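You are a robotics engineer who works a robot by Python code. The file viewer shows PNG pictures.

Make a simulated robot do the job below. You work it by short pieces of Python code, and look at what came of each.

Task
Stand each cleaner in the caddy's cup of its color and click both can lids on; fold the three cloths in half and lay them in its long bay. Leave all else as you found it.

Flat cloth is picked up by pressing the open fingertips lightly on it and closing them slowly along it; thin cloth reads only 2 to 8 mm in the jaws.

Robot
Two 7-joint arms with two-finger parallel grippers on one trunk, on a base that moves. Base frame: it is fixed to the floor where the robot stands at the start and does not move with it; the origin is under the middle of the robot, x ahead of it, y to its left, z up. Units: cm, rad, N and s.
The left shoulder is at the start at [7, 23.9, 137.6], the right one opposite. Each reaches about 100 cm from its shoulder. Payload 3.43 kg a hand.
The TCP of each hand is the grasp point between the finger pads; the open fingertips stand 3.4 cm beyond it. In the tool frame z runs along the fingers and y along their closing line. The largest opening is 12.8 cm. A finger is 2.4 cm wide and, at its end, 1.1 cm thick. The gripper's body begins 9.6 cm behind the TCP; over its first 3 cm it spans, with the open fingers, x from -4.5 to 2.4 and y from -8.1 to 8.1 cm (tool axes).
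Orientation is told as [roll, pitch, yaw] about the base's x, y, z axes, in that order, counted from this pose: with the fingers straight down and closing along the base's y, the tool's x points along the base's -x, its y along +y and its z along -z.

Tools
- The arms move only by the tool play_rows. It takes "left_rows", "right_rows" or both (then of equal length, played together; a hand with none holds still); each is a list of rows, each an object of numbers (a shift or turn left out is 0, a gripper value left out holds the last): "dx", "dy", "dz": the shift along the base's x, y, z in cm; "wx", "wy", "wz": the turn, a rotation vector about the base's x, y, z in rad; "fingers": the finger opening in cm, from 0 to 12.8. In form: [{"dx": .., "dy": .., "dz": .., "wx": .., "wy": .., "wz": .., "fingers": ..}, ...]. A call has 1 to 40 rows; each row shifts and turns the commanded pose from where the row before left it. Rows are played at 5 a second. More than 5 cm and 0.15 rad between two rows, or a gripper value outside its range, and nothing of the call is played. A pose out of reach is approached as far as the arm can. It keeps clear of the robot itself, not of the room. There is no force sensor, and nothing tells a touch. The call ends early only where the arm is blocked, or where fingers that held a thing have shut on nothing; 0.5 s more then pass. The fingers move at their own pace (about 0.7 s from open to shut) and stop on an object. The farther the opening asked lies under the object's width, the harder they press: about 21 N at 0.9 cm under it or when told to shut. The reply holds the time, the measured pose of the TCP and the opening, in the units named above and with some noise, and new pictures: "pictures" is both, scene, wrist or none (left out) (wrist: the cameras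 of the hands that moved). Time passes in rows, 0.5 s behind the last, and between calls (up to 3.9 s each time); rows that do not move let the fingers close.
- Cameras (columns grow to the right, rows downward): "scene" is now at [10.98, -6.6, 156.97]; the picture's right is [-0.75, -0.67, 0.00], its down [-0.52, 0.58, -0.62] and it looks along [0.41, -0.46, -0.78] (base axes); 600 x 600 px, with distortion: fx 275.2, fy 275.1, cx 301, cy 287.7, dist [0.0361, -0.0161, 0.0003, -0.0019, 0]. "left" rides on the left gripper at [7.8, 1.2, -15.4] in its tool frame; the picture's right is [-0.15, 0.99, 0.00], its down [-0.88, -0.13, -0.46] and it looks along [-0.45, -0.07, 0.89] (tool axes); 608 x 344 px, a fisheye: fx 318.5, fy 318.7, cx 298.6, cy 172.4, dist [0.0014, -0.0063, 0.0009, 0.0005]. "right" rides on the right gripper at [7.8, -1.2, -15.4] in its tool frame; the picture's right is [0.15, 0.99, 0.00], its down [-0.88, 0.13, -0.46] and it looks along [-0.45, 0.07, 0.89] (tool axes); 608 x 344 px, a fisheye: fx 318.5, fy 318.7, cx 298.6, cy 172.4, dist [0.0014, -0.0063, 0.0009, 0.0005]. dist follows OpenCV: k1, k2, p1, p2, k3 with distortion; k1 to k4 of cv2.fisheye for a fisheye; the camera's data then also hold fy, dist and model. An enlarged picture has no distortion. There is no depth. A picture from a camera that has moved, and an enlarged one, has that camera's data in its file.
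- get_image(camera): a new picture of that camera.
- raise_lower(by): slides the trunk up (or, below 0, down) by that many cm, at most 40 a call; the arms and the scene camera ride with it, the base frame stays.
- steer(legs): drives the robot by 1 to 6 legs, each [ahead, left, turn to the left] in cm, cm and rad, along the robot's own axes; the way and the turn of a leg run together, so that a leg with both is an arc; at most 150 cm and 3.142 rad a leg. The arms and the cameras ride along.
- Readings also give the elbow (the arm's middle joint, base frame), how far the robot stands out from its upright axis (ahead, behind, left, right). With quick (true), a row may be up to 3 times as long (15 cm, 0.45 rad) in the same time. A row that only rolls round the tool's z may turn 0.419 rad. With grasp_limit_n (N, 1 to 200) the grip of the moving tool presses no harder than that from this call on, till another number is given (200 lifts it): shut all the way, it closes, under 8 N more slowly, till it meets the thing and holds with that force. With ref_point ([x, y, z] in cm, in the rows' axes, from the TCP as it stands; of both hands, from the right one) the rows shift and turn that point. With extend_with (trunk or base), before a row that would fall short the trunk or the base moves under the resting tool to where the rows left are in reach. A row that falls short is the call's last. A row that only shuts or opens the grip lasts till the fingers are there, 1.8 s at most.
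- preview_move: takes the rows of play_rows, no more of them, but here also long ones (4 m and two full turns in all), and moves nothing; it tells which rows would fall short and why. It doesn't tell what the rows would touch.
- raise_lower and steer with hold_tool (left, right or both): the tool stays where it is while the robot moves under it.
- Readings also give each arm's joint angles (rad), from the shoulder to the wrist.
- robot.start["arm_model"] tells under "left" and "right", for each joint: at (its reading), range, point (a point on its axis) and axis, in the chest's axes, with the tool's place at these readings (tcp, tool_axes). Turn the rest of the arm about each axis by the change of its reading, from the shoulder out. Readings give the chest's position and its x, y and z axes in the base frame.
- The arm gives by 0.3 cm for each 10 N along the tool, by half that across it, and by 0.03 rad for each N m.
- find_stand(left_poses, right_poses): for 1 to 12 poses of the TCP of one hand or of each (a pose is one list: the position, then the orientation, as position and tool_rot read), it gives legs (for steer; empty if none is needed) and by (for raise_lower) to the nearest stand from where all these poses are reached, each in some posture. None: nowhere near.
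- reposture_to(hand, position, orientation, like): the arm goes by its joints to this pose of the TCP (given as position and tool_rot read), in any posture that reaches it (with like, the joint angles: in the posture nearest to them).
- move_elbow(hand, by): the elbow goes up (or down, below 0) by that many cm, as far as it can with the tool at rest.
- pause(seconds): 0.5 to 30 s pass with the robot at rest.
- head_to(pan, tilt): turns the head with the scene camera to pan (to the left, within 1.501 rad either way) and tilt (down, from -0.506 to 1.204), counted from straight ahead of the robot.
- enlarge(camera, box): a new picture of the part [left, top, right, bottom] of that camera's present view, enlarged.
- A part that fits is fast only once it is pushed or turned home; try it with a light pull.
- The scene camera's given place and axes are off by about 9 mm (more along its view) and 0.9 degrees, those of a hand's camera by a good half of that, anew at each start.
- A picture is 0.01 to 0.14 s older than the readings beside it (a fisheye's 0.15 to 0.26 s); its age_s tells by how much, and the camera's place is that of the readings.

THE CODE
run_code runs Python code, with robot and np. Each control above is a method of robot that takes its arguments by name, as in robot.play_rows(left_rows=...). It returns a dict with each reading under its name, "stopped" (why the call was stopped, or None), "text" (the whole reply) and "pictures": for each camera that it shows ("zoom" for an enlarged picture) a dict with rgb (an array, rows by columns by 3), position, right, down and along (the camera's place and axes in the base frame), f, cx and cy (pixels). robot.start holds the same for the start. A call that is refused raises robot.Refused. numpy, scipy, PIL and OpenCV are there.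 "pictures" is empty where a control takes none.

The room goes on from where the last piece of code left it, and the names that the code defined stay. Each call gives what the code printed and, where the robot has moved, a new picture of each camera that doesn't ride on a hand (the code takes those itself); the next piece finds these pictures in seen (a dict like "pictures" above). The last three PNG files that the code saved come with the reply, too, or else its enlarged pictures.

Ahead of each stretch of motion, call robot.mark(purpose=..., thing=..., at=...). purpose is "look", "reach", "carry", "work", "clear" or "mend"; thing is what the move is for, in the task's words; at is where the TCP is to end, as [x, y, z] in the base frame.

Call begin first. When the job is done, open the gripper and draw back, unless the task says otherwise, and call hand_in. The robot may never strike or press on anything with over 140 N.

Request:
begin()

```text
The code runs in /workdir/runs/start0.
clock: 0.0
left_position: [52.02, -4.51, 110.89]
left_tool_rot: [0.002, 0.002, 0.0]
left_finger_gap: 12.8
left_joint angles: [1.501, 0.206, -1.564, 1.808, -1.641, 1.578, -1.541]
left_elbow: [49.5, 29.5, 134.6]
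right_position: [21.34, -66.86, 112.12]
right_tool_rot: [0.0, 0.002, 0.0]
right_finger_gap: 12.8
right_joint angles: [0.707, 2.178, -1.285, 2.086, 1.782, -0.956, -0.087]
right_elbow: [-6.5, -60.9, 154.8]
trunk travel left (down, up): [-85.6, 8.4]
robot x, y, heading: [0.31, 0.05, 0.001]
stands out: [58.0, 30.0, 35.0, 75.0]
chest position: [0.35, -0.3, 137.53]
chest axes: [[1.0, 0.0, -0.0025], [0.0, 1.0, 0.0022], [0.0025, -0.0022, 1.0]]
head pan, tilt: [-0.841, 0.895]
at 0 s; pictures: scene
```

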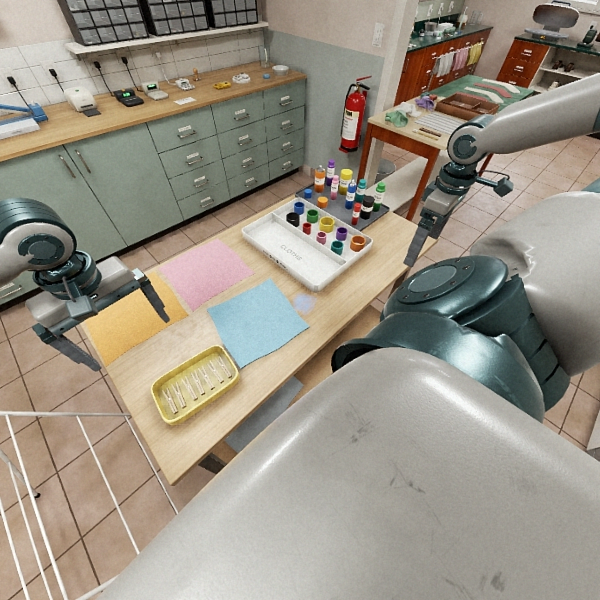

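```python
from PIL import Image
import cv2, json
print({k:(v if k not in('pictures','arm_model') else '...') for k,v in robot.start.items()})
print(robot.start['arm_model'])
p=robot.start['pictures']['scene']; print({k:v for k,v in p.items() if k!='rgb'})
z=robot.enlarge(camera='scene',box=[230,140,410,320])
Image.fromarray(z['pictures']['zoom']['rgb']).save('z1.png')
print({k:v for k,v in z['pictures']['zoom'].items() if k!='rgb'})
l=robot.get_image(camera='left'); r=robot.get_image(camera='right')
Image.fromarray(l['pictures']['left']['rgb']).save('l.png')
Image.fromarray(r['pictures']['right']['rgb']).save('r.png')
print({k:v for k,v in r['pictures']['right'].items() if k!='rgb'})
```

```text
{'stopped': None, 'text': 'clock: 0.0\nleft_position: [52.02, -4.51, 110.89]\nleft_tool_rot: [0.002, 0.002, 0.0]\nleft_finger_gap: 12.8\nleft_joint angles: [1.501, 0.206, -1.564, 1.808, -1.641, 1.578, -1.541]\nleft_elbow: [49.5, 29.5, 134.6]\nright_position: [21.34, -66.86, 112.12]\nright_tool_rot: [0.0, 0.002, 0.0]\nright_finger_gap: 12.8\nright_joint angles: [0.707, 2.178, -1.285, 2.086, 1.782, -0.956, -0.087]\nright_elbow: [-6.5, -60.9, 154.8]\ntrunk travel left (down, up): [-85.6, 8.4]\nrobot x, y, heading: [0.31, 0.05, 0.001]\nstands out: [58.0, 30.0, 35.0, 75.0]\nchest position: [0.35, -0.3, 137.53]\nchest axes: [[1.0, 0.0, -0.0025], [0.0, 1.0, 0.0022], [0.0025, -0.0022, 1.0]]\nhead pan, tilt: [-0.841, 0.895]', 'clock': 0.0, 'left_position': [52.02, -4.51, 110.89], 'left_tool_rot': [0.002, 0.002, 0.0], 'left_finger_gap': 12.8, 'left_joint angles': [1.501, 0.206, -1.564, 1.808, -1.641, 1.578, -1.541], 'left_elbow': [49.5, 29.5, 134.6], 'right_position': [21.34, -66.86, 112.12], 'right_tool_rot': [0.0, 0.002, 0.0], 'right_finger_gap': 12.8, 'right_joint angles': [0.707, 2.178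, -1.285, 2.086, 1.782, -0.956, -0.087], 'right_elbow': [-6.5, -60.9, 154.8], 'trunk travel left (down, up)': [-85.6, 8.4], 'robot x, y, heading': [0.31, 0.05, 0.001], 'stands out': [58.0, 30.0, 35.0, 75.0], 'chest position': [0.35, -0.3, 137.53], 'chest axes': [[1.0, 0.0, -0.0025], [0.0, 1.0, 0.0022], [0.0025, -0.0022, 1.0]], 'head pan, tilt': [-0.841, 0.895], 'pictures': '...', 'arm_model': '...'}
{'left': {'at': [1.50046, 0.20595, -1.56399, 1.80816, -1.64061, 1.57848, -1.54025], 'range': [[-1.15192, 2.96706], [-0.40143, 2.56563], [-2.56563, 2.56563], [0.03491, 2.51327], [-2.86234, 2.86234], [-2.00713, 2.00713], [-3.00197, 3.00197]], 'point': [[6.65, 16.63, 0.02], [6.65, 24.25, 0.0], [19.21, 26.87, -0.86], [49.16, 29.81, -2.88], [52.08, 18.94, -2.98], [51.37, -3.94, -2.73], [51.39, -3.96, -8.23]], 'axis': [[0.0, -1.0, 0.0022], [0.0678, 0.0022, 0.9977], [-0.9766, -0.2043, 0.0668], [-0.0664, -0.0089, -0.9978], [0.031, 0.9995, -0.011], [0.9995, -0.0309, 0.0038], [-0.0037, 0.0034, 1.0]], 'slides': [False, False, False, False, False, False, False], 'tcp': [51.46, -4.02, -26.33], 'tool_axes': [[-1.0, 0.0004, -0.0037], [0.0004, 1.0, -0.0034], [0.0037, -0.0034, -1.0]]}, 'right': {'at': [0.70686, 2.17747, -1.28543, 2.08497, 1.78181, -0.95574, -0.08727], 'range': [[-1.15192, 2.96706], [-0.40143, 2.56563], [-2.56563, 2.56563], [0.03491, 2.51327], [-2.86234, 2.86234], [-2.00713, 2.00713], [-3.00197, 3.00197]], 'point': [[6.65, -16.03, 0.09], [6.65, -23.64, 0.1], [1.88, -34.19, 5.69], [-6.88, -60.58, 17.36], [2.02, -64.59, 11.76], [20.69, -66.27, -1.37], [20.71, -66.29, -6.87]], 'axis': [[0.0, -1.0, 0.0022], [-0.7587, -0.0014, -0.6514], [-0.3714, -0.8206, 0.4344], [0.5774, 0.1623, 0.8002], [0.8158, -0.0736, -0.5737], [-0.0875, -0.9962, 0.0034], [0.0037, -0.0037, -1.0]], 'slides': [False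, False, False, False, False, False, False], 'tcp': [20.78, -66.36, -24.97], 'tool_axes': [[-1.0, 0.0003, -0.0037], [0.0004, 1.0, -0.0037], [0.0037, -0.0037, -1.0]]}}
{'position': array([ 10.98,  -6.6 , 156.97]), 'right': array([-7.457e-01, -6.663e-01,  4.000e-04]), 'down': array([-0.5212,  0.583 , -0.6232]), 'along': array([ 0.415 , -0.4649, -0.7821]), 'f': 275.2, 'cx': 301.0, 'cy': 287.7, 'fy': 275.1, 'dist': array([ 0.0361, -0.0161,  0.0003, -0.0019,  0.    ]), 'model': 'radial', 'age_s': 0.035}
{'position': array([ 10.98,  -6.6 , 156.97]), 'right': array([-7.457e-01, -6.663e-01,  4.000e-04]), 'down': array([-0.5212,  0.583 , -0.6232]), 'along': array([ 0.415 , -0.4649, -0.7821]), 'f': 920.9, 'cx': 236.4, 'cy': 491.0, 'age_s': 0.035}
{'position': array([ 13.63, -68.  , 127.46]), 'right': array([-0.1488,  0.9889,  0.0013]), 'down': array([0.8801, 0.1318, 0.4561]), 'along': array([ 0.4509,  0.069 , -0.89  ]), 'f': 318.5, 'cx': 298.6, 'cy': 172.4, 'fy': 318.7, 'dist': array([ 0.0014, -0.0063,  0.0009,  0.0005]), 'model': 'fisheye', 'age_s': 0.189}
at 0 s; pictures: z1.png, l.png, r.png
```

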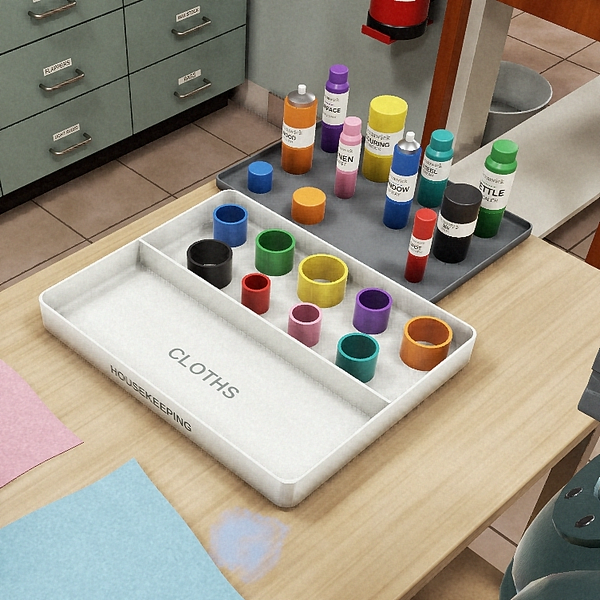

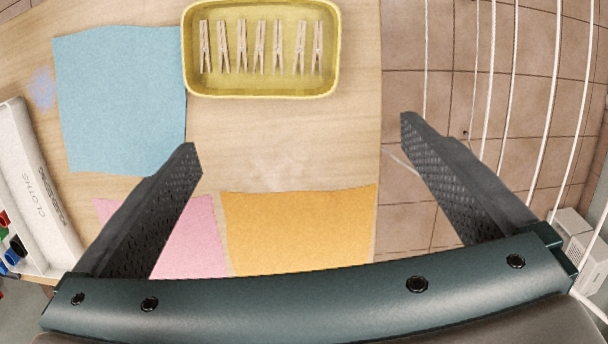

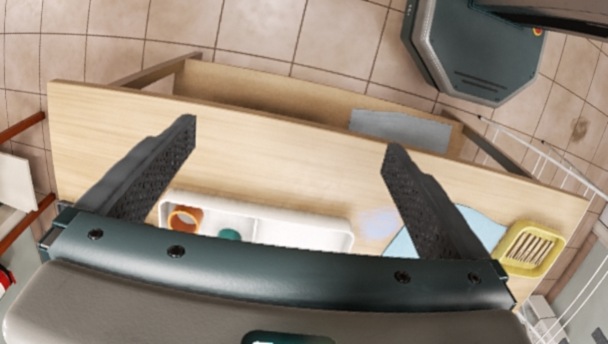

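```python
open('/workdir/util.py','w').write('''
import numpy as np, cv2
from PIL import Image
from scipy.spatial.transform import Rotation as Rot
def ray(c,u,v):
    fx=c['f']; fy=c.get('fy',fx)
    K=np.array([[fx,0,c['cx']],[0,fy,c['cy']],[0,0,1.]])
    m=c.get('model')
    pt=np.array([[[u,v]]],float)
    if m=='fisheye':
        x,y=cv2.fisheye.undistortPoints(pt,K,np.array(c['dist'],float))[0,0]
    elif m=='radial':
        x,y=cv2.undistortPointsIter(pt,K,np.array(c['dist'],float),None,None,(3,50,1e-9))[0,0]
    else:
        x,y=(u-c['cx'])/fx,(v-c['cy'])/fy
    d=x*np.array(c['right'])+y*np.array(c['down'])+np.array(c['along'])
    return d/np.linalg.norm(d)
def onz(c,u,v,z):
    d=ray(c,u,v); p=np.array(c['position'],float)
    return p+d*(z-p[2])/d[2]
def proj(c,P):
    P=np.atleast_2d(np.array(P,float))-np.array(c['position'])
    Q=np.stack([P@np.array(c['right']),P@np.array(c['down']),P@np.array(c['along'])],1)
    fx=c['f']; fy=c.get('fy',fx)
    K=np.array([[fx,0,c['cx']],[0,fy,c['cy']],[0,0,1.]])
    m=c.get('model')
    if m=='fisheye':
        o=cv2.fisheye.projectPoints(Q[None],np.zeros(3),np.zeros(3),K,np.array(c['dist'],float))[0][0]
    elif m=='radial':
        o=cv2.projectPoints(Q,np.zeros(3),np.zeros(3),K,np.array(c['dist'],float))[0][:,0]
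    else:
        o=np.stack([Q[:,0]/Q[:,2]*fx+c['cx'],Q[:,1]/Q[:,2]*fy+c['cy']],1)
    return o
def tri(obs):
    A=np.zeros((3,3)); b=np.zeros(3); rs=[]
    for c,u,v in obs:
        d=ray(c,u,v); p=np.array(c['position'],float)
        M=np.eye(3)-np.outer(d,d); A+=M; b+=M@p; rs.append((M,p))
    X=np.linalg.solve(A,b)
    return X,[round(float(np.linalg.norm(M@(X-p))),2) for M,p in rs]
def save(c,name,scale=1):
    im=Image.fromarray(c['rgb'] if isinstance(c,dict) else c)
    if scale!=1: im=im.resize((int(im.width*scale),int(im.height*scale)),Image.LANCZOS)
    im.save(name)
''')
import sys; sys.path.insert(0,'/workdir')
exec(open('/workdir/util.py').read())
np.set_printoptions(precision=2,suppress=True)
S0=robot.start['pictures']['scene']; L0=l['pictures']['left']; R0=r['pictures']['right']; Z1=z['pictures']['zoom']
def zoom(cam,box,name=None):
    c=robot.enlarge(camera=cam,box=[float(b) for b in box])['pictures']['zoom']
    if name: save(c,name)
    return c
Z2=zoom('scene',[295,150,395,250],'z2.png')
Z3=zoom('scene',[70,230,330,490],'z3.png')
save(L0,'l.png',2)
```

```text
at 0 s; pictures: z2.png, z3.png, l.png
```

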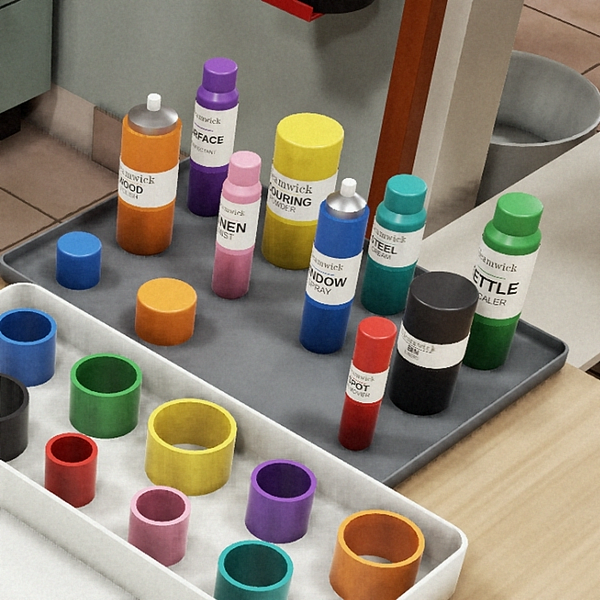

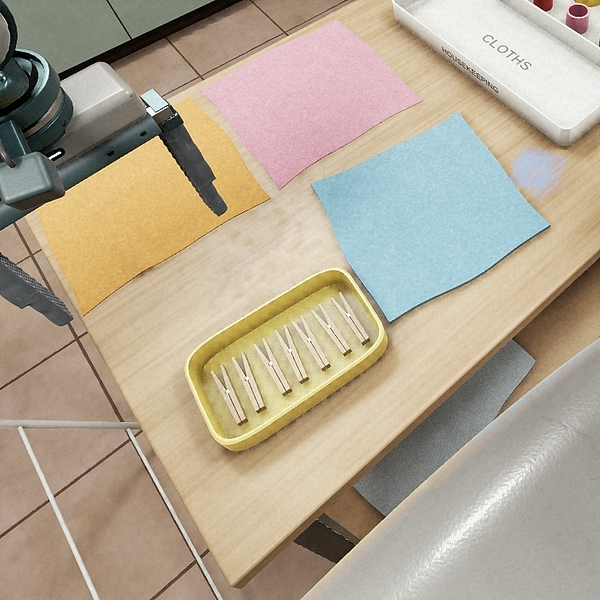

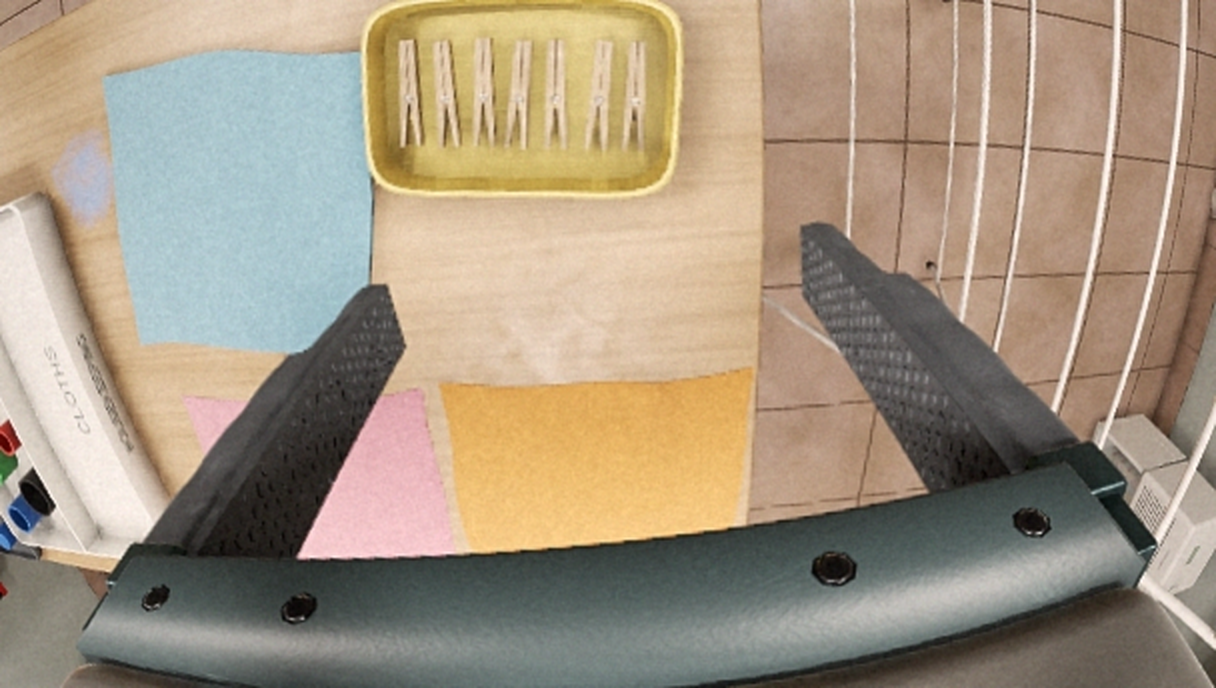

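```python
prs=[((550,226),(105,76)),((459,112),(140,343)),((423,100),(185,396)),((279,190),(424,390)),((271,197),(440,382)),((82,316),(752,368))]
for a,b in prs:
    print(tri([(Z3,*a),(L0,b[0]/2-.25,b[1]/2-.25)]))
print('table corner',tri([(Z3,232,583),(R0,589,198)]))
print('orange cup',tri([(Z1,428,330),(R0,184,219)]))
print('blue',tri([(Z3,550,226),(R0,383,254)]))
save(R0,'r.png',2)
```

```text
(array([ 36.73, -39.28,  86.56]), [0.13, 0.13])
(array([ 58.42, -44.52,  86.94]), [0.03, 0.03])
(array([ 64.59, -43.06,  85.92]), [0.17, 0.17])
(array([ 65.68, -19.34,  87.69]), [0.08, 0.08])
(array([ 64.98, -17.85,  88.25]), [0.2, 0.2])
(array([66.34,  4.48, 89.39]), [0.5, 0.5])
table corner (array([34.77,  9.13, 80.7 ]), [1.02, 1.02])
orange cup (array([ 49.08, -83.72,  82.97]), [0.47, 0.47])
blue (array([ 44.06, -44.82,  82.55]), [6.21, 6.21])
at 0 s; pictures: r.png
```

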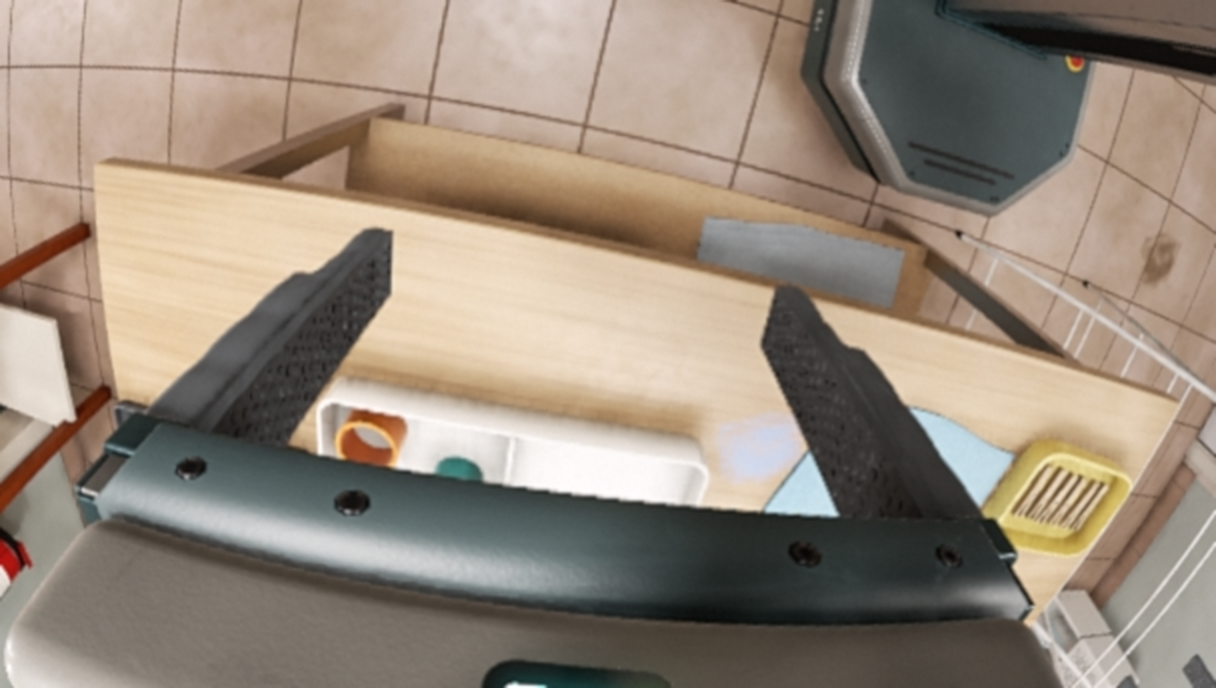

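```python
ZR1=zoom('right',[430,160,608,338],'a.png')
ZR2=zoom('right',[140,130,380,300],'b.png')
ZL1=zoom('left',[0,0,220,300],'c.png')
```

```text
at 0 s; pictures: a.png, b.png, c.png
```

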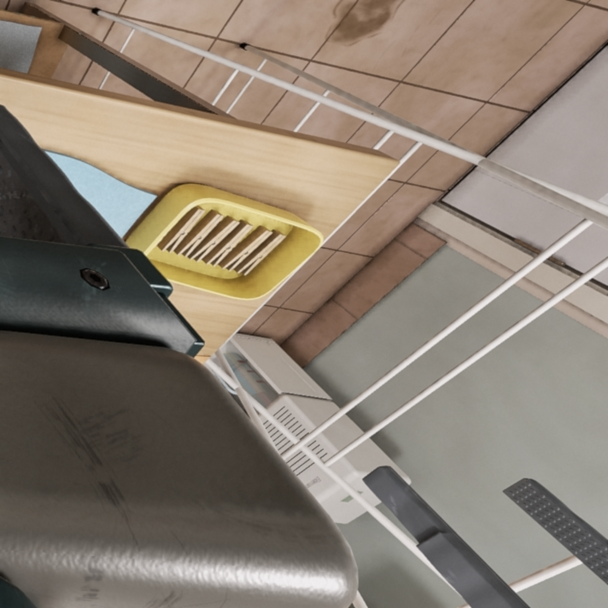

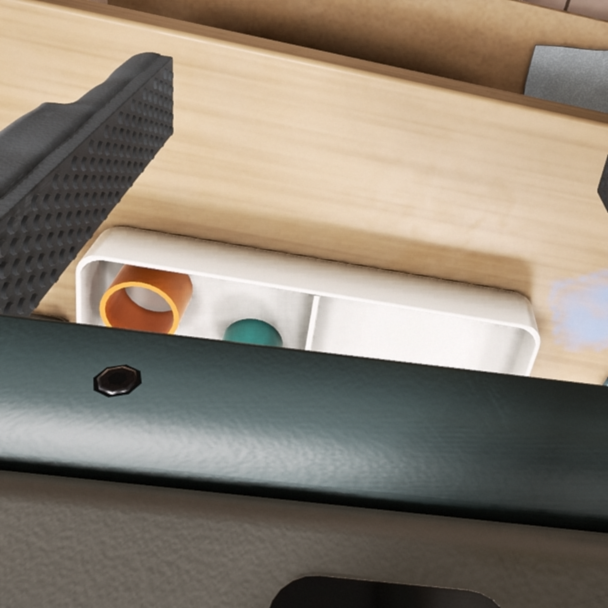

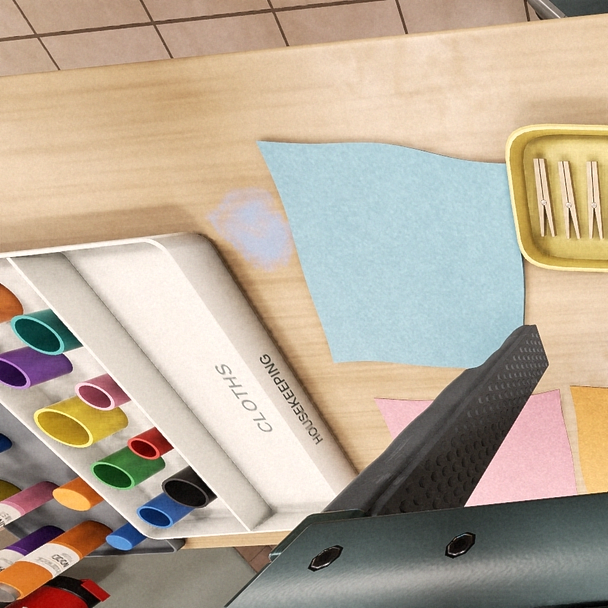

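```python
open('/workdir/ba.py','w').write('''
from scipy.optimize import least_squares
ERR={'scene':np.zeros(6),'left':np.zeros(6),'right':np.zeros(6)}
SIG={'scene':np.array([.5,.5,.9,.009,.009,.009]),'left':np.array([.3,.3,.5,.0055,.0055,.0055]),'right':np.array([.3,.3,.5,.0055,.0055,.0055])}
def camR(c):
    M=np.stack([c['right'],c['down'],c['along']],1).astype(float)
    U,_,Vt=np.linalg.svd(M); return U@Vt
def fix(c,name=None,e=None):
    name=name or c['cam']
    e=ERR[name] if e is None else e
    M=camR(c); d=dict(c)
    d['position']=np.array(c['position'],float)+M@e[:3]
    M2=M@Rot.from_rotvec(e[3:]).as_matrix()
    d['right'],d['down'],d['along']=M2[:,0],M2[:,1],M2[:,2]
    return d
''')
exec(open('/workdir/ba.py').read())
for c in (S0,Z1,Z2,Z3): c['cam']='scene'
for c in (L0,ZL1): c['cam']='left'
for c in (R0,ZR1,ZR2): c['cam']='right'
def zoom(cam,box,name=None):
    c=robot.enlarge(camera=cam,box=[float(b) for b in box])['pictures']['zoom']; c['cam']=cam
    if name: save(c,name)
    return c
def h(u,v): return (u/2-.25,v/2-.25)
F={ 'div':('rim',[(Z1,391,403),(ZR2,317,296),(ZL1,8,259)]),
 'tc':('tab',[(Z3,232,583),(ZR1,398,162)]),
 'teal':('cup',[(Z1,357,347),(ZL1,37,331)]),'yel':('cup',[(Z1,323,269),(ZL1,63,428)]),'red':('cup',[(Z1,256,281),(ZL1,144,448)]),
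 'blu':('cup',[(Z1,230,213),(ZL1,156,519)]),'grn':('cup',[(Z1,275,240),(ZL1,114,474)]),'blk':('cup',[(Z1,210,251),(ZL1,184,493)]),'pnk':('cup',[(Z1,305,313),(ZL1,96,395)]),
 'org':('cup',[(Z1,428,331),(ZR2,139,310)]),
 'b1':('tab',[(Z3,550,226),(ZL1,257,141)]),'b2':('tab',[(Z3,459,112),(ZL1,334,362)]),'p1':('tab',[(Z3,423,100),(ZL1,375,398)]),'p2':('tab',[(Z3,279,190),(ZL1,561,389)]),
 'o1':('tab',[(Z3,271,197),(ZL1,571,386)]),'o2':('tab',[(Z3,82,316),(L0,*h(752,368))]),
}
def BA(F,verbose=True):
    names=list(F); groups=sorted({g for g,_ in F.values() if g})
    X0=[tri([(fix(c),u,v) for c,u,v in F[n][1]])[0] for n in names]
    g0=[np.mean([X0[i][2] for i,n in enumerate(names) if F[n][0]==g]) for g in groups]
    cams=['scene','left','right']
    x0=np.concatenate([ERR[k] for k in cams]+[np.ravel(X0),g0])
    def res(x):
        E={k:x[6*i:6*i+6] for i,k in enumerate(cams)}
        X=x[18:18+3*len(names)].reshape(-1,3); G=dict(zip(groups,x[18+3*len(names):]))
        r=[]; cache={}
        for i,n in enumerate(names):
            g,obs=F[n]
            for c,u,v in obs:
                if id(c) not in cache: cache[id(c)]=fix(c,e=E[c['cam']])
                r+=list((proj(cache[id(c)],X[i])[0]-[u,v])/1.2)
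            if g: r.append((X[i][2]-G[g])/0.1)
        for k in cams: r+=list(E[k]/SIG[k])
        return np.array(r)
    s=least_squares(res,x0,loss='soft_l1',f_scale=2,x_scale='jac')
    x=s.x
    C=np.linalg.inv(s.jac.T@s.jac); sd=np.sqrt(np.diag(C))
    X=dict(zip(names,x[18:18+3*len(names)].reshape(-1,3)))
    if verbose:
        for i,k in enumerate(cams): print(k,x[6*i:6*i+3],x[6*i+3:6*i+6]*57.3,'sd',sd[6*i:6*i+3],sd[6*i+3:6*i+6]*57.3)
        print(dict(zip(groups,x[18+3*len(names):].round(2))),sd[18+3*len(names):],'rms',np.sqrt(np.mean(s.fun**2)))
        for n in names: print(n,X[n],[ (proj(fix(c,e=x[6*cams.index(c['cam']):][:6]),X[n])[0]-[u,v]).round(1).tolist() for c,u,v in F[n][1]])
    return {k:x[6*i:6*i+6] for i,k in enumerate(cams)},X
E,X=BA(F)
```

```text
scene [ 0.6  -0.16 -0.78] [ 0.05  0.55 -0.47] sd [0.51 0.39 0.48] [0.27 0.29 0.25]
left [0.   0.06 0.82] [-0.46  0.09  0.13] sd [0.28 0.26 0.49] [0.28 0.28 0.23]
right [ 0.15  0.04 -0.19] [-0.07  0.28  0.02] sd [0.3  0.27 0.43] [0.29 0.29 0.22]
{'cup': np.float64(86.62), 'rim': np.float64(86.79), 'tab': np.float64(82.63)} [0.69 0.64 0.65] rms 0.5810895057690326
div [ 43.41 -69.74  86.79] [[-1.6, -1.6], [0.0, -0.8], [-0.1, -0.7]]
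tc [33.97  8.   82.62] [[0.1, 0.0], [0.1, 0.2]]
teal [ 50.93 -74.25  86.68] [[1.7, 1.4], [0.5, 1.6]]
yel [ 62.8  -82.77  86.63] [[0.1, -0.3], [0.2, -0.3]]
red [ 67.28 -75.38  86.61] [[-0.0, 0.3], [-0.1, 0.3]]
blu [ 79.11 -83.65  86.61] [[-0.9, -0.9], [-0.4, -1.4]]
grn [ 70.8  -83.02  86.59] [[-0.4, 0.8], [-0.6, 0.8]]
blk [ 75.29 -75.95  86.64] [[0.5, 0.1], [0.4, 0.2]]
pnk [ 59.17 -74.82  86.62] [[0.1, 0.6], [-0.2, 0.6]]
org [ 46.74 -82.1   86.59] [[0.9, 0.4], [0.1, 0.7]]
b1 [ 36.96 -42.34  82.67] [[1.3, -0.8], [1.0, -0.3]]
b2 [ 60.56 -48.15  82.65] [[0.3, -0.9], [0.6, -0.5]]
p1 [ 66.44 -45.89  82.62] [[-0.6, 0.0], [-0.4, -0.1]]
p2 [ 68.74 -21.06  82.62] [[-0.9, 0.3], [-1.0, -0.1]]
o1 [ 68.52 -19.64  82.62] [[-0.8, 0.5], [-1.0, 0.1]]
o2 [70.75  5.33 82.63] [[0.4, -0.2], [0.8, 0.1]]
at 0 s; pictures: none, as the robot has not moved
```

```python
ERR.update(E)
def topview(c,z,x0,x1,y0,y1,s=6,grid=10):
    c=fix(c)
    xs=np.arange(x1,x0,-1/s); ys=np.arange(y1,y0,-1/s)
    XX,YY=np.meshgrid(xs,ys,indexing='ij')
    P=np.stack([XX.ravel(),YY.ravel(),np.full(XX.size,z)],1)
    uv=proj(c,P).astype(np.float32).reshape(*XX.shape,2)
    im=cv2.remap(c['rgb'],uv[...,0],uv[...,1],cv2.INTER_CUBIC)
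    if grid:
        for x in range(int(np.ceil(x0/grid)*grid),int(x1)+1,grid):
            r=int(round((x1-x)*s)); cv2.line(im,(0,r),(im.shape[1],r),(0,0,0),1) if False else None
            cv2.putText(im,str(x),(0,r+4),0,.4,(255,0,0),1)
            for y in range(int(np.ceil(y0/grid)*grid),int(y1)+1,grid):
                cc=int(round((y1-y)*s)); cv2.drawMarker(im,(cc,r),(0,0,0),0,5,1)
        for y in range(int(np.ceil(y0/grid)*grid),int(y1)+1,grid):
            cv2.putText(im,str(y),(int((y1-y)*s)-10,12),0,.4,(255,0,0),1)
    return im
save(topview(S0,82.6,15,110,-140,25),'a.png')
z2=fix(Z2)
for n,(b,t) in dict(orange=((144,238),(154,115)),purple=((208,203),(220,66)),pink=((231,287),(245,160)),yellow=((296,250),(309,132)),blue=((324,338),(346,202)),teal=((386,298),(407,184)),green=((482,352),(520,206)),black=((423,395),(445,291)),red=((355,438),(377,329)),blid=((79,276),(79,246)),olid=((165,326),(166,297))).items():
    B=onz(z2,*b,83.0); d=ray(z2,*t); p=z2['position']
    k=((B-p)[:2]@d[:2])/(d[:2]@d[:2]); print(n,B,p+k*d)
r0=fix(R0)
for n,uv,zz in [('tabcorner',h(95,165),82.6),('base',h(990,215),25),('base',h(1075,155),25),('base',h(850,150),25),('base',h(880,185),5),('leg',h(395,108),0),('leg',h(890,222),0),('shelf',h(370,120),25),('rack',h(960,234),0)]:
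    print(n,onz(r0,*uv,zz))
```

```text
orange [  83.19 -102.75   83.  ] [  83.11 -102.81   93.34]
purple [  82.6  -110.35   83.  ] [  82.72 -110.26   94.51]
pink [  73.86 -102.12   83.  ] [  73.93 -102.07   93.57]
yellow [  73.17 -109.74   83.  ] [  73.48 -109.55   92.9 ]
blue [  64.61 -101.62   83.  ] [  64.71 -101.56   94.2 ]
teal [  64.11 -109.17   83.  ] [  64.25 -109.09   92.54]
green [  54.84 -108.29   83.  ] [  54.87 -108.27   94.98]
black [  55.19 -100.85   83.  ] [  55.35 -100.78   91.65]
red [ 56.   -93.37  83.  ] [ 56.01 -93.37  92.05]
blid [ 83.54 -95.15  83.  ] [ 83.6  -95.1   85.62]
olid [ 74.41 -94.61  83.  ] [ 74.5  -94.54  85.52]
tabcorner [  25.31 -110.61   82.6 ]
base [27.23 10.04 25.  ]
base [10.12 27.32 25.  ]
base [ 22.59 -22.65  25.  ]
base [29.96 -5.09  5.  ]
leg [  30.98 -105.99    0.  ]
leg [38.23  2.47  0.  ]
shelf [  29.9  -102.76   25.  ]
rack [36.96 22.05  0.  ]
at 0 s; pictures: a.png
```

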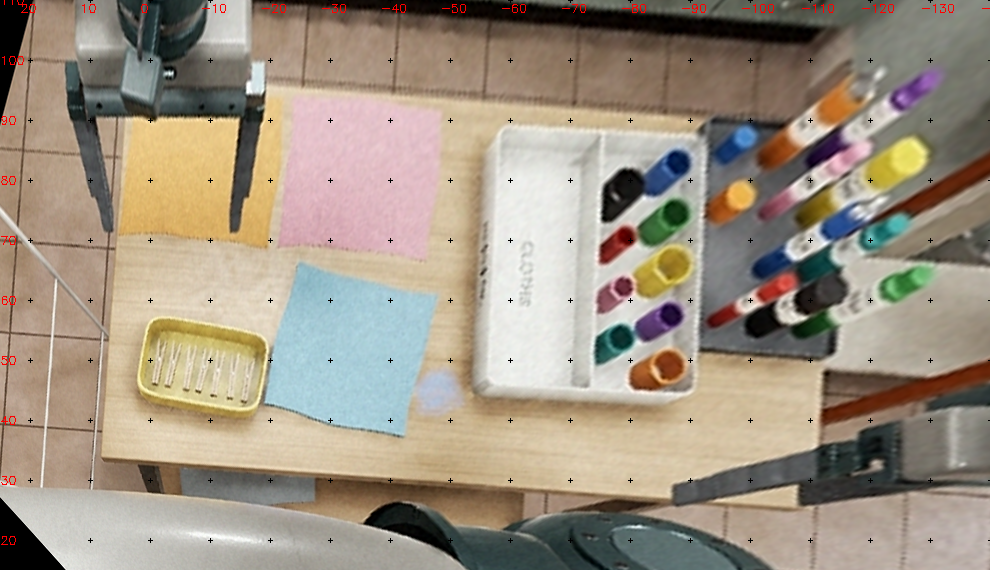

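```python
ZR3=zoom('right',[380,0,560,130],'a.png')
save(topview(R0,20,-30,50,-130,50,s=5),'b.png')
save(topview(R0,0,-30,50,-130,50,s=5),'c.png')
poses=[[82.6,-110.3,92,0,0,0],[83.5,-95,86.5,0,0,0],[46.7,-82,92,0,0,0],[79,-83.6,100,0,0,0],[82.6,-110.3,106,0,0,0]]
print(robot.find_stand(right_poses=poses)['text'])
print(robot.find_stand(left_poses=poses)['text'])
```

```text
legs: [[0.0, -67.5, 0.0], [0.0, 0.0, 0.524]]
by: -10.0
legs: [[120.0, -82.5, 0.0], [0.0, 0.0, 1.047]]
by: 0.0
at 0 s; pictures: scene, a.png, b.png, c.png
```

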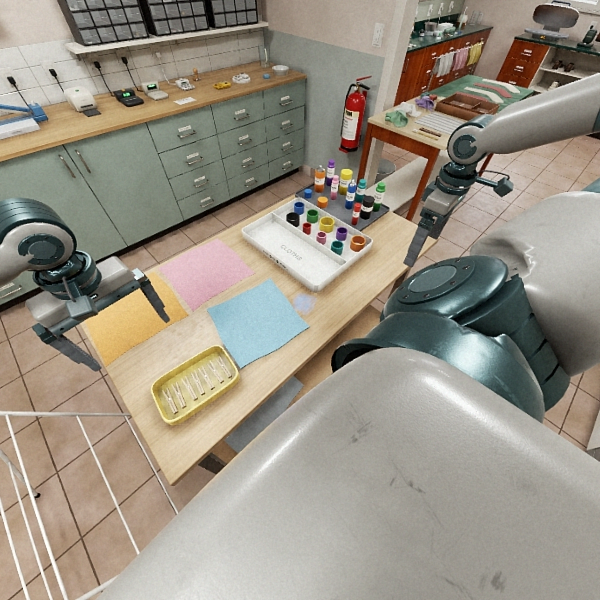

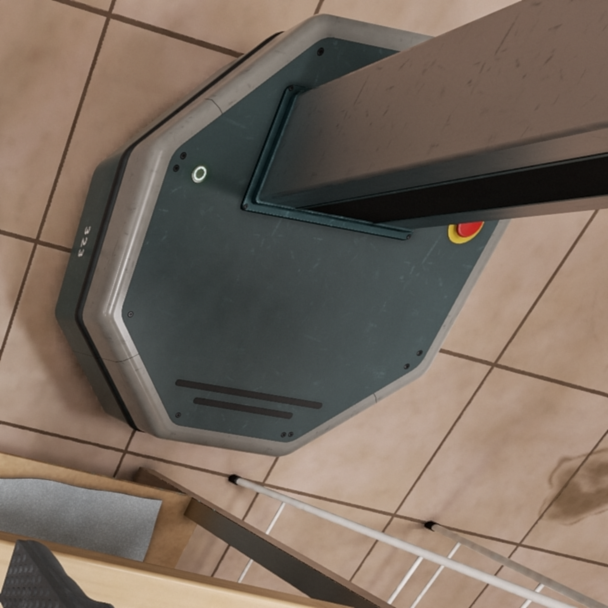

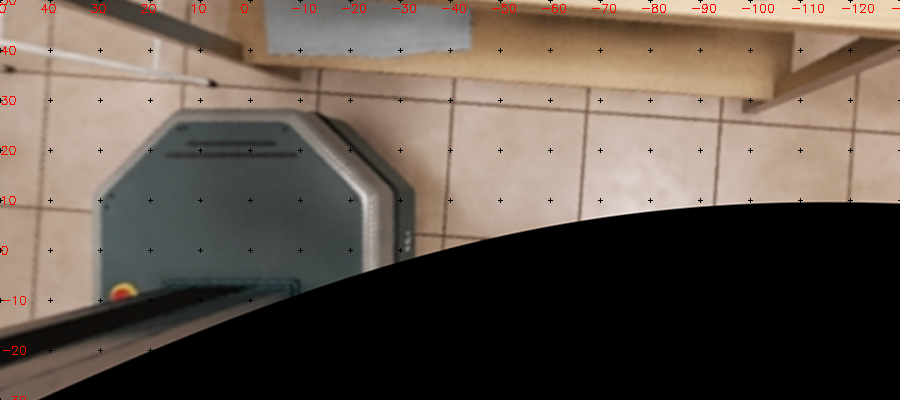

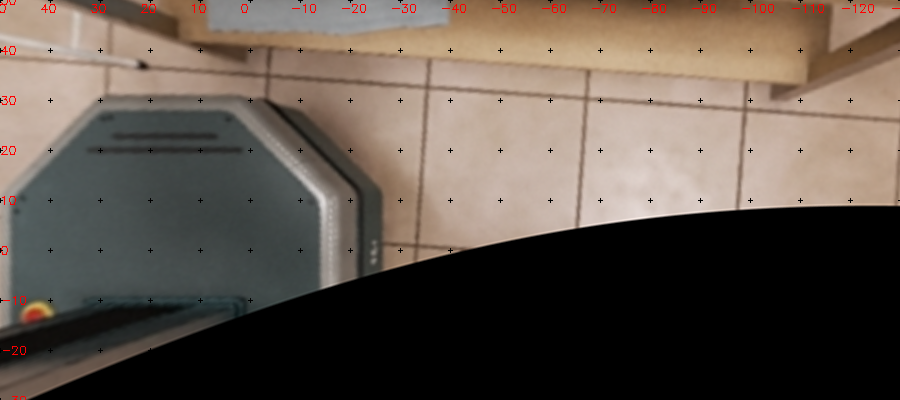

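```python
Z4=zoom('scene',[280,185,380,285],'a.png')
Z5=zoom('scene',[305,150,365,210],'b.png')
Z6=zoom('scene',[335,170,395,230],'c.png')
print(Z2['f'],Z4['f'],Z5['f'],Z2['along'],Z2['cx'],Z2['cy'])
```

```text
1655.8 1653.0 2761.3 [ 0.41 -0.46 -0.78] 36.0 824.4
at 0 s; pictures: a.png, b.png, c.png
```

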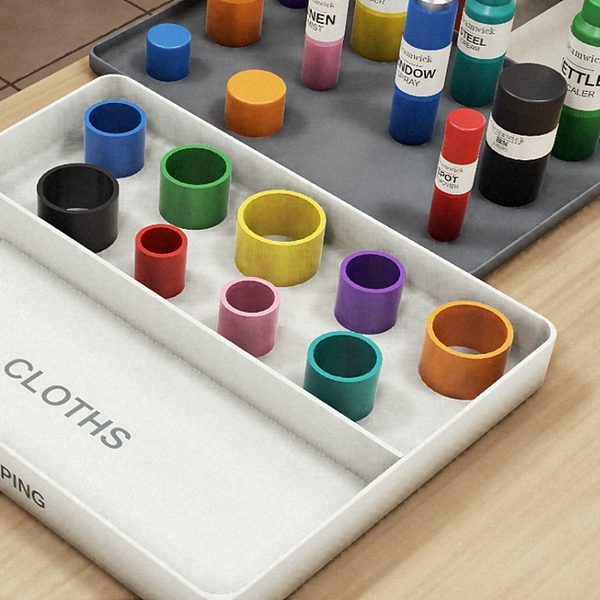

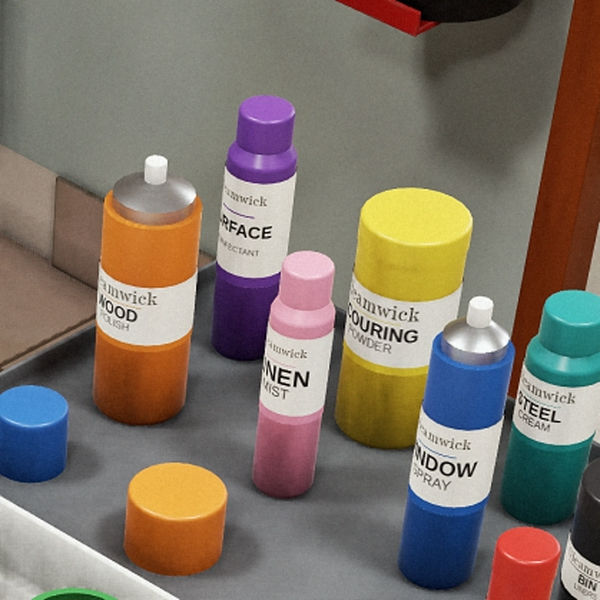

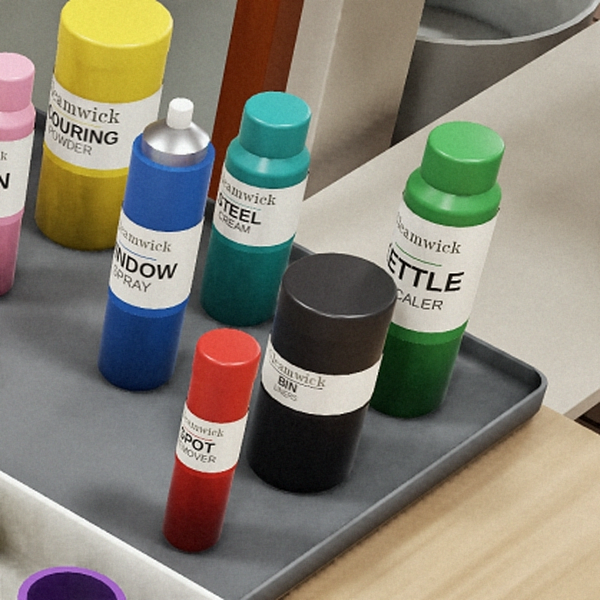

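```python
robot.mark(purpose='reach',thing='red cleaner',at=[56.0,-93.4,91.5])
res=robot.steer(legs=[[-23.8,-70.1,0.55]])
print(res['text'])
ST=res
S1=res['pictures']['scene']; S1['cam']='scene'
def pic(cam,name=None,scale=1):
    c=robot.get_image(camera=cam)['pictures'][cam]; c['cam']=cam
    if name: save(c,name,scale)
    return c
R1=pic('right','r.png',2); L1=pic('left','l.png',2)
```

```text
clock: 9.0
left_position: [42.75, -50.51, 110.86]
left_tool_rot: [0.002, 0.004, 0.539]
left_finger_gap: 12.8
left_joint angles: [1.501, 0.206, -1.564, 1.806, -1.639, 1.58, -1.541]
left_elbow: [23.1, -22.8, 134.6]
right_position: [48.51, -119.8, 112.19]
right_tool_rot: [0.0, 0.004, 0.539]
right_finger_gap: 12.8
right_joint angles: [0.707, 2.176, -1.285, 2.084, 1.784, -0.958, -0.087]
right_elbow: [21.6, -129.1, 154.8]
trunk travel left (down, up): [-85.6, 8.4]
robot x, y, heading: [-4.22, -73.63, 0.545]
stands out: [58.0, 30.0, 35.0, 75.0]
chest position: [-3.73, -73.5, 137.53]
chest axes: [[0.8577, 0.5142, -0.0029], [-0.5142, 0.8577, 0.0014], [0.0032, 0.0003, 1.0]]
head pan, tilt: [-0.841, 0.895]
at 9 s; pictures: scene, r.png, l.png
```

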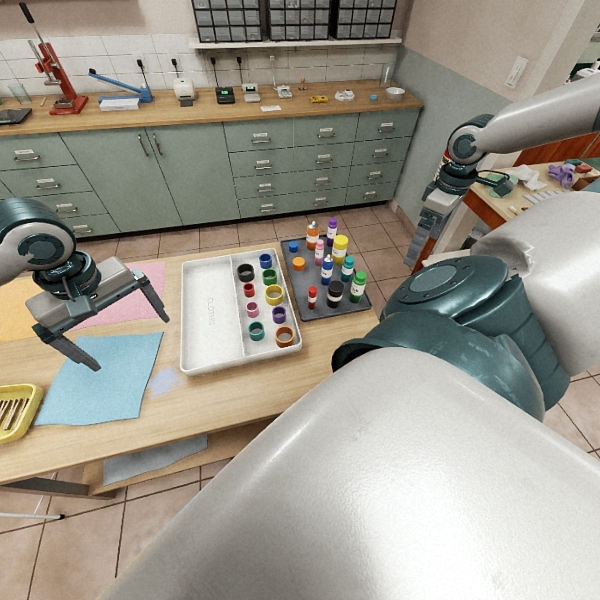

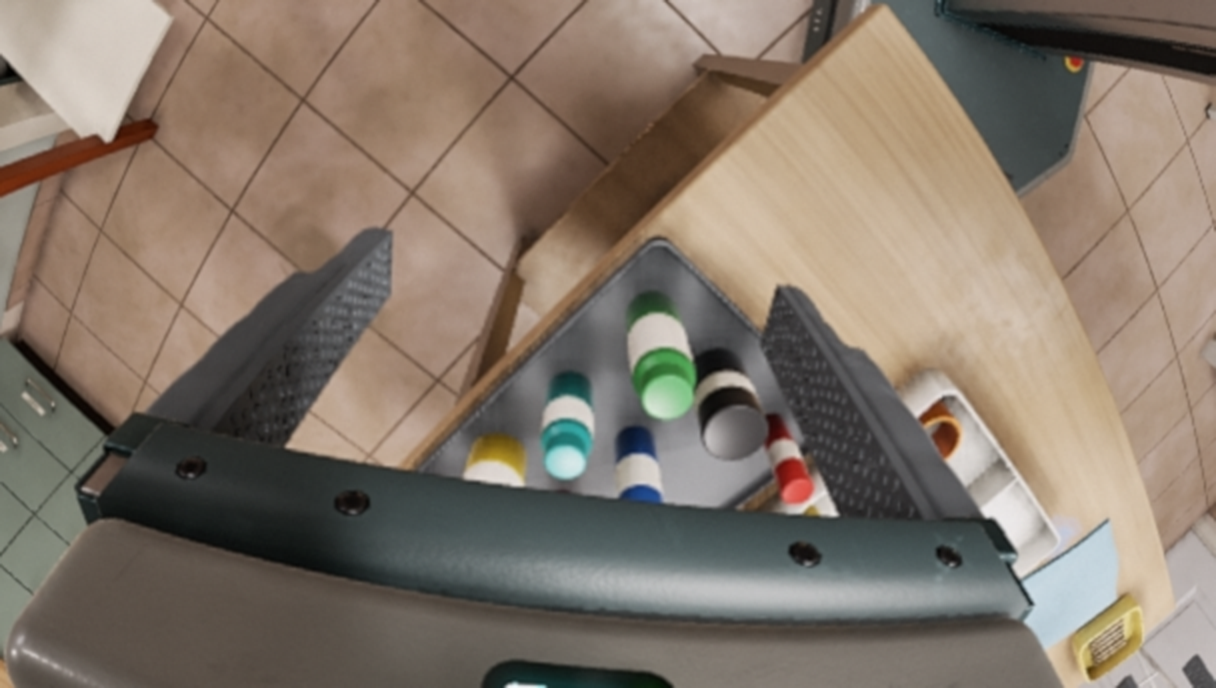

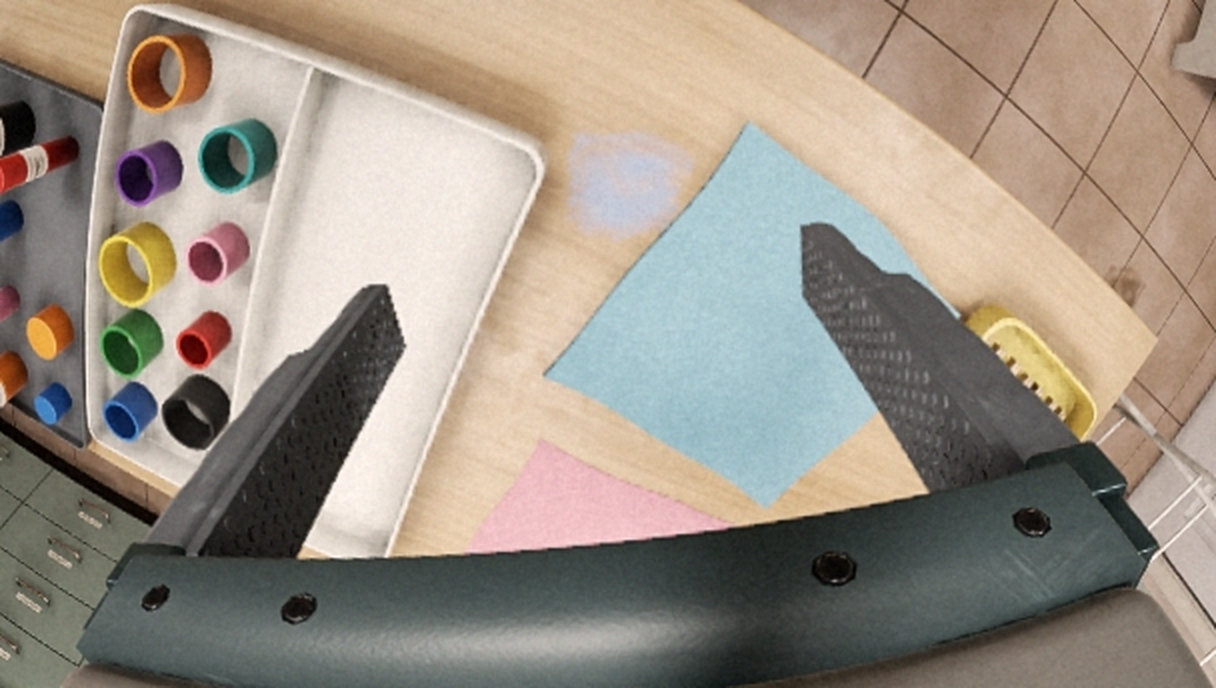

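```python
A1=zoom('scene',[225,245,305,325],'a.png')
A2=zoom('scene',[283,210,378,315],'b.png')
A3=zoom('scene',[235,290,305,360])
A4=zoom('left',[20,5,160,145])
A5=zoom('left',[5,105,145,245],'c.png')
A6=zoom('right',[260,135,420,265])
for c in (S1,A1,A2,A3,L1,A4,A5,R1,A6): print(c['cam'],c['position'],np.array(c['along']).round(4).tolist(),np.array(c['right']).round(4).tolist(),c['f'],c['rgb'].shape)
```

```text
scene [  8.62 -73.42 156.97] [0.5951, -0.1861, -0.7818] [-0.2969, -0.9549, 0.0013] 275.2 (600, 600, 3)
scene [  8.62 -73.42 156.97] [0.5951, -0.1861, -0.7818] [-0.2969, -0.9549, 0.0013] 2065.8 (600, 600, 3)
scene [  8.62 -73.42 156.97] [0.5951, -0.1861, -0.7818] [-0.2969, -0.9549, 0.0013] 1574.7 (600, 600, 3)
scene [  8.62 -73.42 156.97] [0.5951, -0.1861, -0.7818] [-0.2969, -0.9549, 0.0013] 2364.9 (600, 600, 3)
left [ 35.5  -53.6  126.34] [0.4192, 0.1756, -0.8908] [-0.3855, 0.9228, 0.0005] 318.5 (344, 608, 3)
left [ 35.5  -53.6  126.34] [0.4192, 0.1756, -0.8908] [-0.3855, 0.9228, 0.0005] 644.7 (608, 608, 3)
left [ 35.5  -53.6  126.34] [0.4192, 0.1756, -0.8908] [-0.3855, 0.9228, 0.0005] 723.5 (608, 608, 3)
right [  42.51 -124.73  127.54] [0.3505, 0.2895, -0.8907] [-0.6361, 0.7715, 0.0004] 318.5 (344, 608, 3)
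right [  42.51 -124.73  127.54] [0.3505, 0.2895, -0.8907] [-0.6361, 0.7715, 0.0004] 1128.4 (608, 608, 3)
at 9 s; pictures: a.png, b.png, c.png
```

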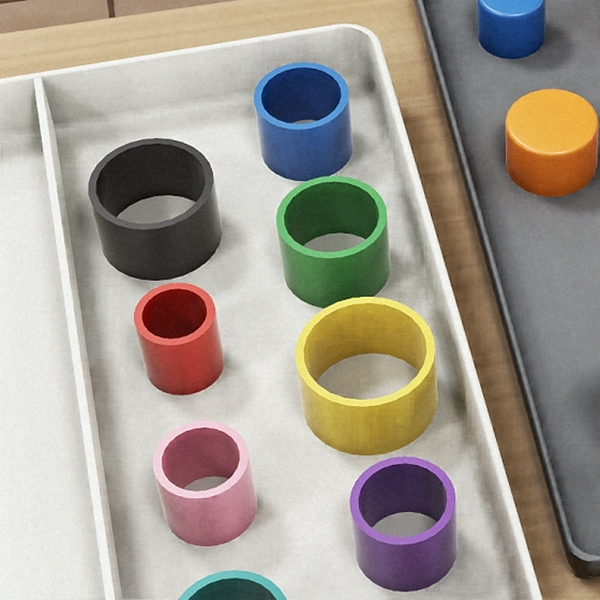

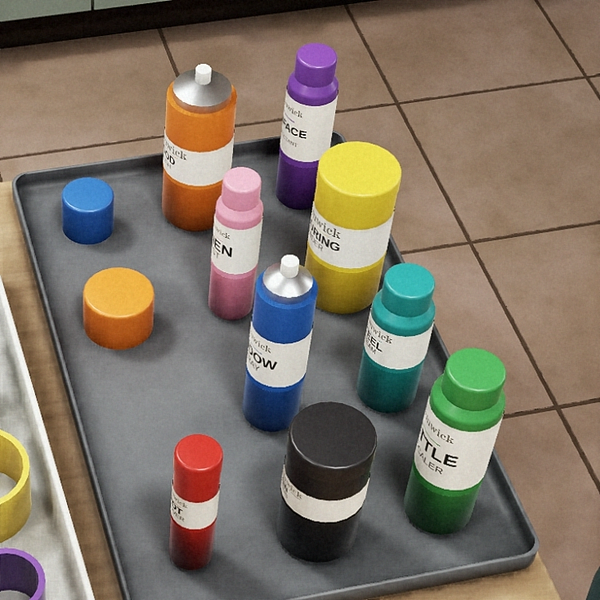

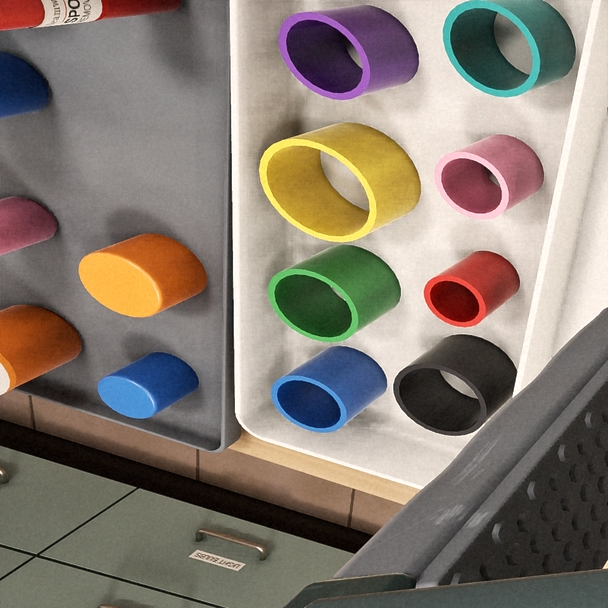

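```python
open('/workdir/fit.py','w').write('''
from scipy.ndimage import map_coordinates, gaussian_filter
def camrays(c,uv):
    uv=np.asarray(uv,float).reshape(-1,1,2)
    fx=c['f']; fy=c.get('fy',fx)
    K=np.array([[fx,0,c['cx']],[0,fy,c['cy']],[0,0,1.]]); m=c.get('model')
    if m=='fisheye': q=cv2.fisheye.undistortPoints(uv,K,np.array(c['dist'],float))[:,0]
    elif m=='radial': q=cv2.undistortPointsIter(uv,K,np.array(c['dist'],float),None,None,(3,50,1e-9))[:,0]
    else: q=(uv[:,0]-[c['cx'],c['cy']])/[fx,fy]
    d=np.c_[q,np.ones(len(q))]; return d/np.linalg.norm(d,axis=1)[:,None]
def lab(c):
    if '_lab' not in c:
        c['_lab']=gaussian_filter(cv2.cvtColor(np.ascontiguousarray(c['rgb']),cv2.COLOR_RGB2LAB).astype(float),(0.8,0.8,0))
    return c['_lab']
def snap(c,uv,n,rng,thr=2.5):
    L=lab(c); H,W=L.shape[:2]
    ts=np.arange(-rng-1,rng+1.01,.25)
    P=uv[:,None,:]+ts[None,:,None]*n[:,None,:]
    ok=(P[...,0].min(1)>1)&(P[...,0].max(1)<W-2)&(P[...,1].min(1)>1)&(P[...,1].max(1)<H-2)
    pr=np.stack([map_coordinates(L[...,k],[P[...,1],P[...,0]],order=1) for k in range(3)],-1)
    g=np.linalg.norm(pr[:,4:]-pr[:,:-4],axis=-1); tt=ts[2:-2]
    pk=np.zeros_like(g); pk[:,1:-1]=np.where((g[:,1:-1]>=g[:,2:])&(g[:,1:-1]>=g[:,:-2]),g[:,1:-1],0)
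    w=pk*np.exp(-.5*(tt/(rng*.7))**2)
    i=w.argmax(1); ok&=pk[np.arange(len(i)),i]>thr
    out=[]
    for a in range(len(i)):
        lo=max(i[a]-3,0); hi=min(i[a]+4,len(tt)); ww=g[a,lo:hi]-g[a,lo:hi].min()+1e-9
        out.append(uv[a]+n[a]*(ww@tt[lo:hi]/ww.sum()))
    return np.array(out)[ok]
def circ(X,r,N=60,a0=0,a1=2*np.pi):
    a=np.linspace(a0,a1,N,endpoint=False); return np.array(X)+r*np.c_[np.cos(a),np.sin(a),0*a]
def circ_edges(c,X,r,rng,N=60,a0=0,a1=2*np.pi,thr=2.5):
    cf=fix(c); uv=proj(cf,circ(X,r,N,a0,a1)); t=proj(cf,circ(X,r,N,a0+.01,a1+.01))-uv
    n=np.c_[t[:,1],-t[:,0]]; n/=np.linalg.norm(n,axis=1)[:,None]
    return snap(c,uv,n,rng,thr)
def pxcm(c,X):
    cf=fix(c); return np.linalg.norm(proj(cf,np.array(X)+cf['right']*.1)-proj(cf,X))*10
def circ_res(cf,q,X,r):
    M=np.stack([cf['right'],cf['down'],cf['along']],1); d=q@M.T; p=cf['position']
    P=p+d*((X[2]-p[2])/d[:,2])[:,None]
    return np.linalg.norm(P[:,:2]-X[:2],axis=1)-r
def fit_circle(c,X,r,rngs=(.35,.2,.12),freer=True,ring=None,a0=0,a1=2*np.pi):
    X=np.array(X,float); cf=fix(c); k=pxcm(c,X)
    for rg in rngs:
        offs=[0] if ring is None else [0,ring]
        U=[circ_edges(c,X,r+o,max(rg*k,1.5),a0=a0,a1=a1) for o in offs]
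        if min(len(u) for u in U)<8: return None
        Q=[camrays(c,u) for u in U]
        f=lambda x:np.concatenate([circ_res(cf,q,np.r_[x[:2],X[2]],(x[2] if freer else r)+o) for q,o in zip(Q,offs)])
        s=least_squares(f,[X[0],X[1],r],loss='cauchy',f_scale=.03)
        X[:2]=s.x[:2]; r=s.x[2] if freer else r
    return dict(X=X,r=r,U=U,Q=Q,inl=float(np.mean(np.abs(s.fun)<.05)),n=len(s.fun))
def draw(c,circs=(),pts=(),name=None,scale=1.5,segs=()):
    im=cv2.resize(np.ascontiguousarray(c['rgb']),None,fx=scale,fy=scale,interpolation=cv2.INTER_CUBIC); cf=fix(c)
    T=lambda uv:(np.round(((np.array(uv)+.5)*scale-.5)*16)).astype(np.int32)
    for X,r,*col in circs:
        for p in T(proj(cf,circ(X,r,48))): cv2.circle(im,tuple(map(int,p)),14,col[0] if col else (0,255,255),-1,cv2.LINE_AA,4)
    for S in segs:
        cv2.polylines(im,[T(proj(cf,np.array(S)))],False,(255,0,255),1,cv2.LINE_AA,4)
    for U in pts:
        for p in T(U): cv2.circle(im,tuple(map(int,p)),12,(255,255,255),-1,cv2.LINE_AA,4)
    if name: save(im,name)
    return im
''')
exec(open('/workdir/fit.py').read())
save(A3,'a.png'); save(A4,'b.png'); save(A6,'c.png')
```

```text
at 9 s; pictures: a.png, b.png, c.png
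```

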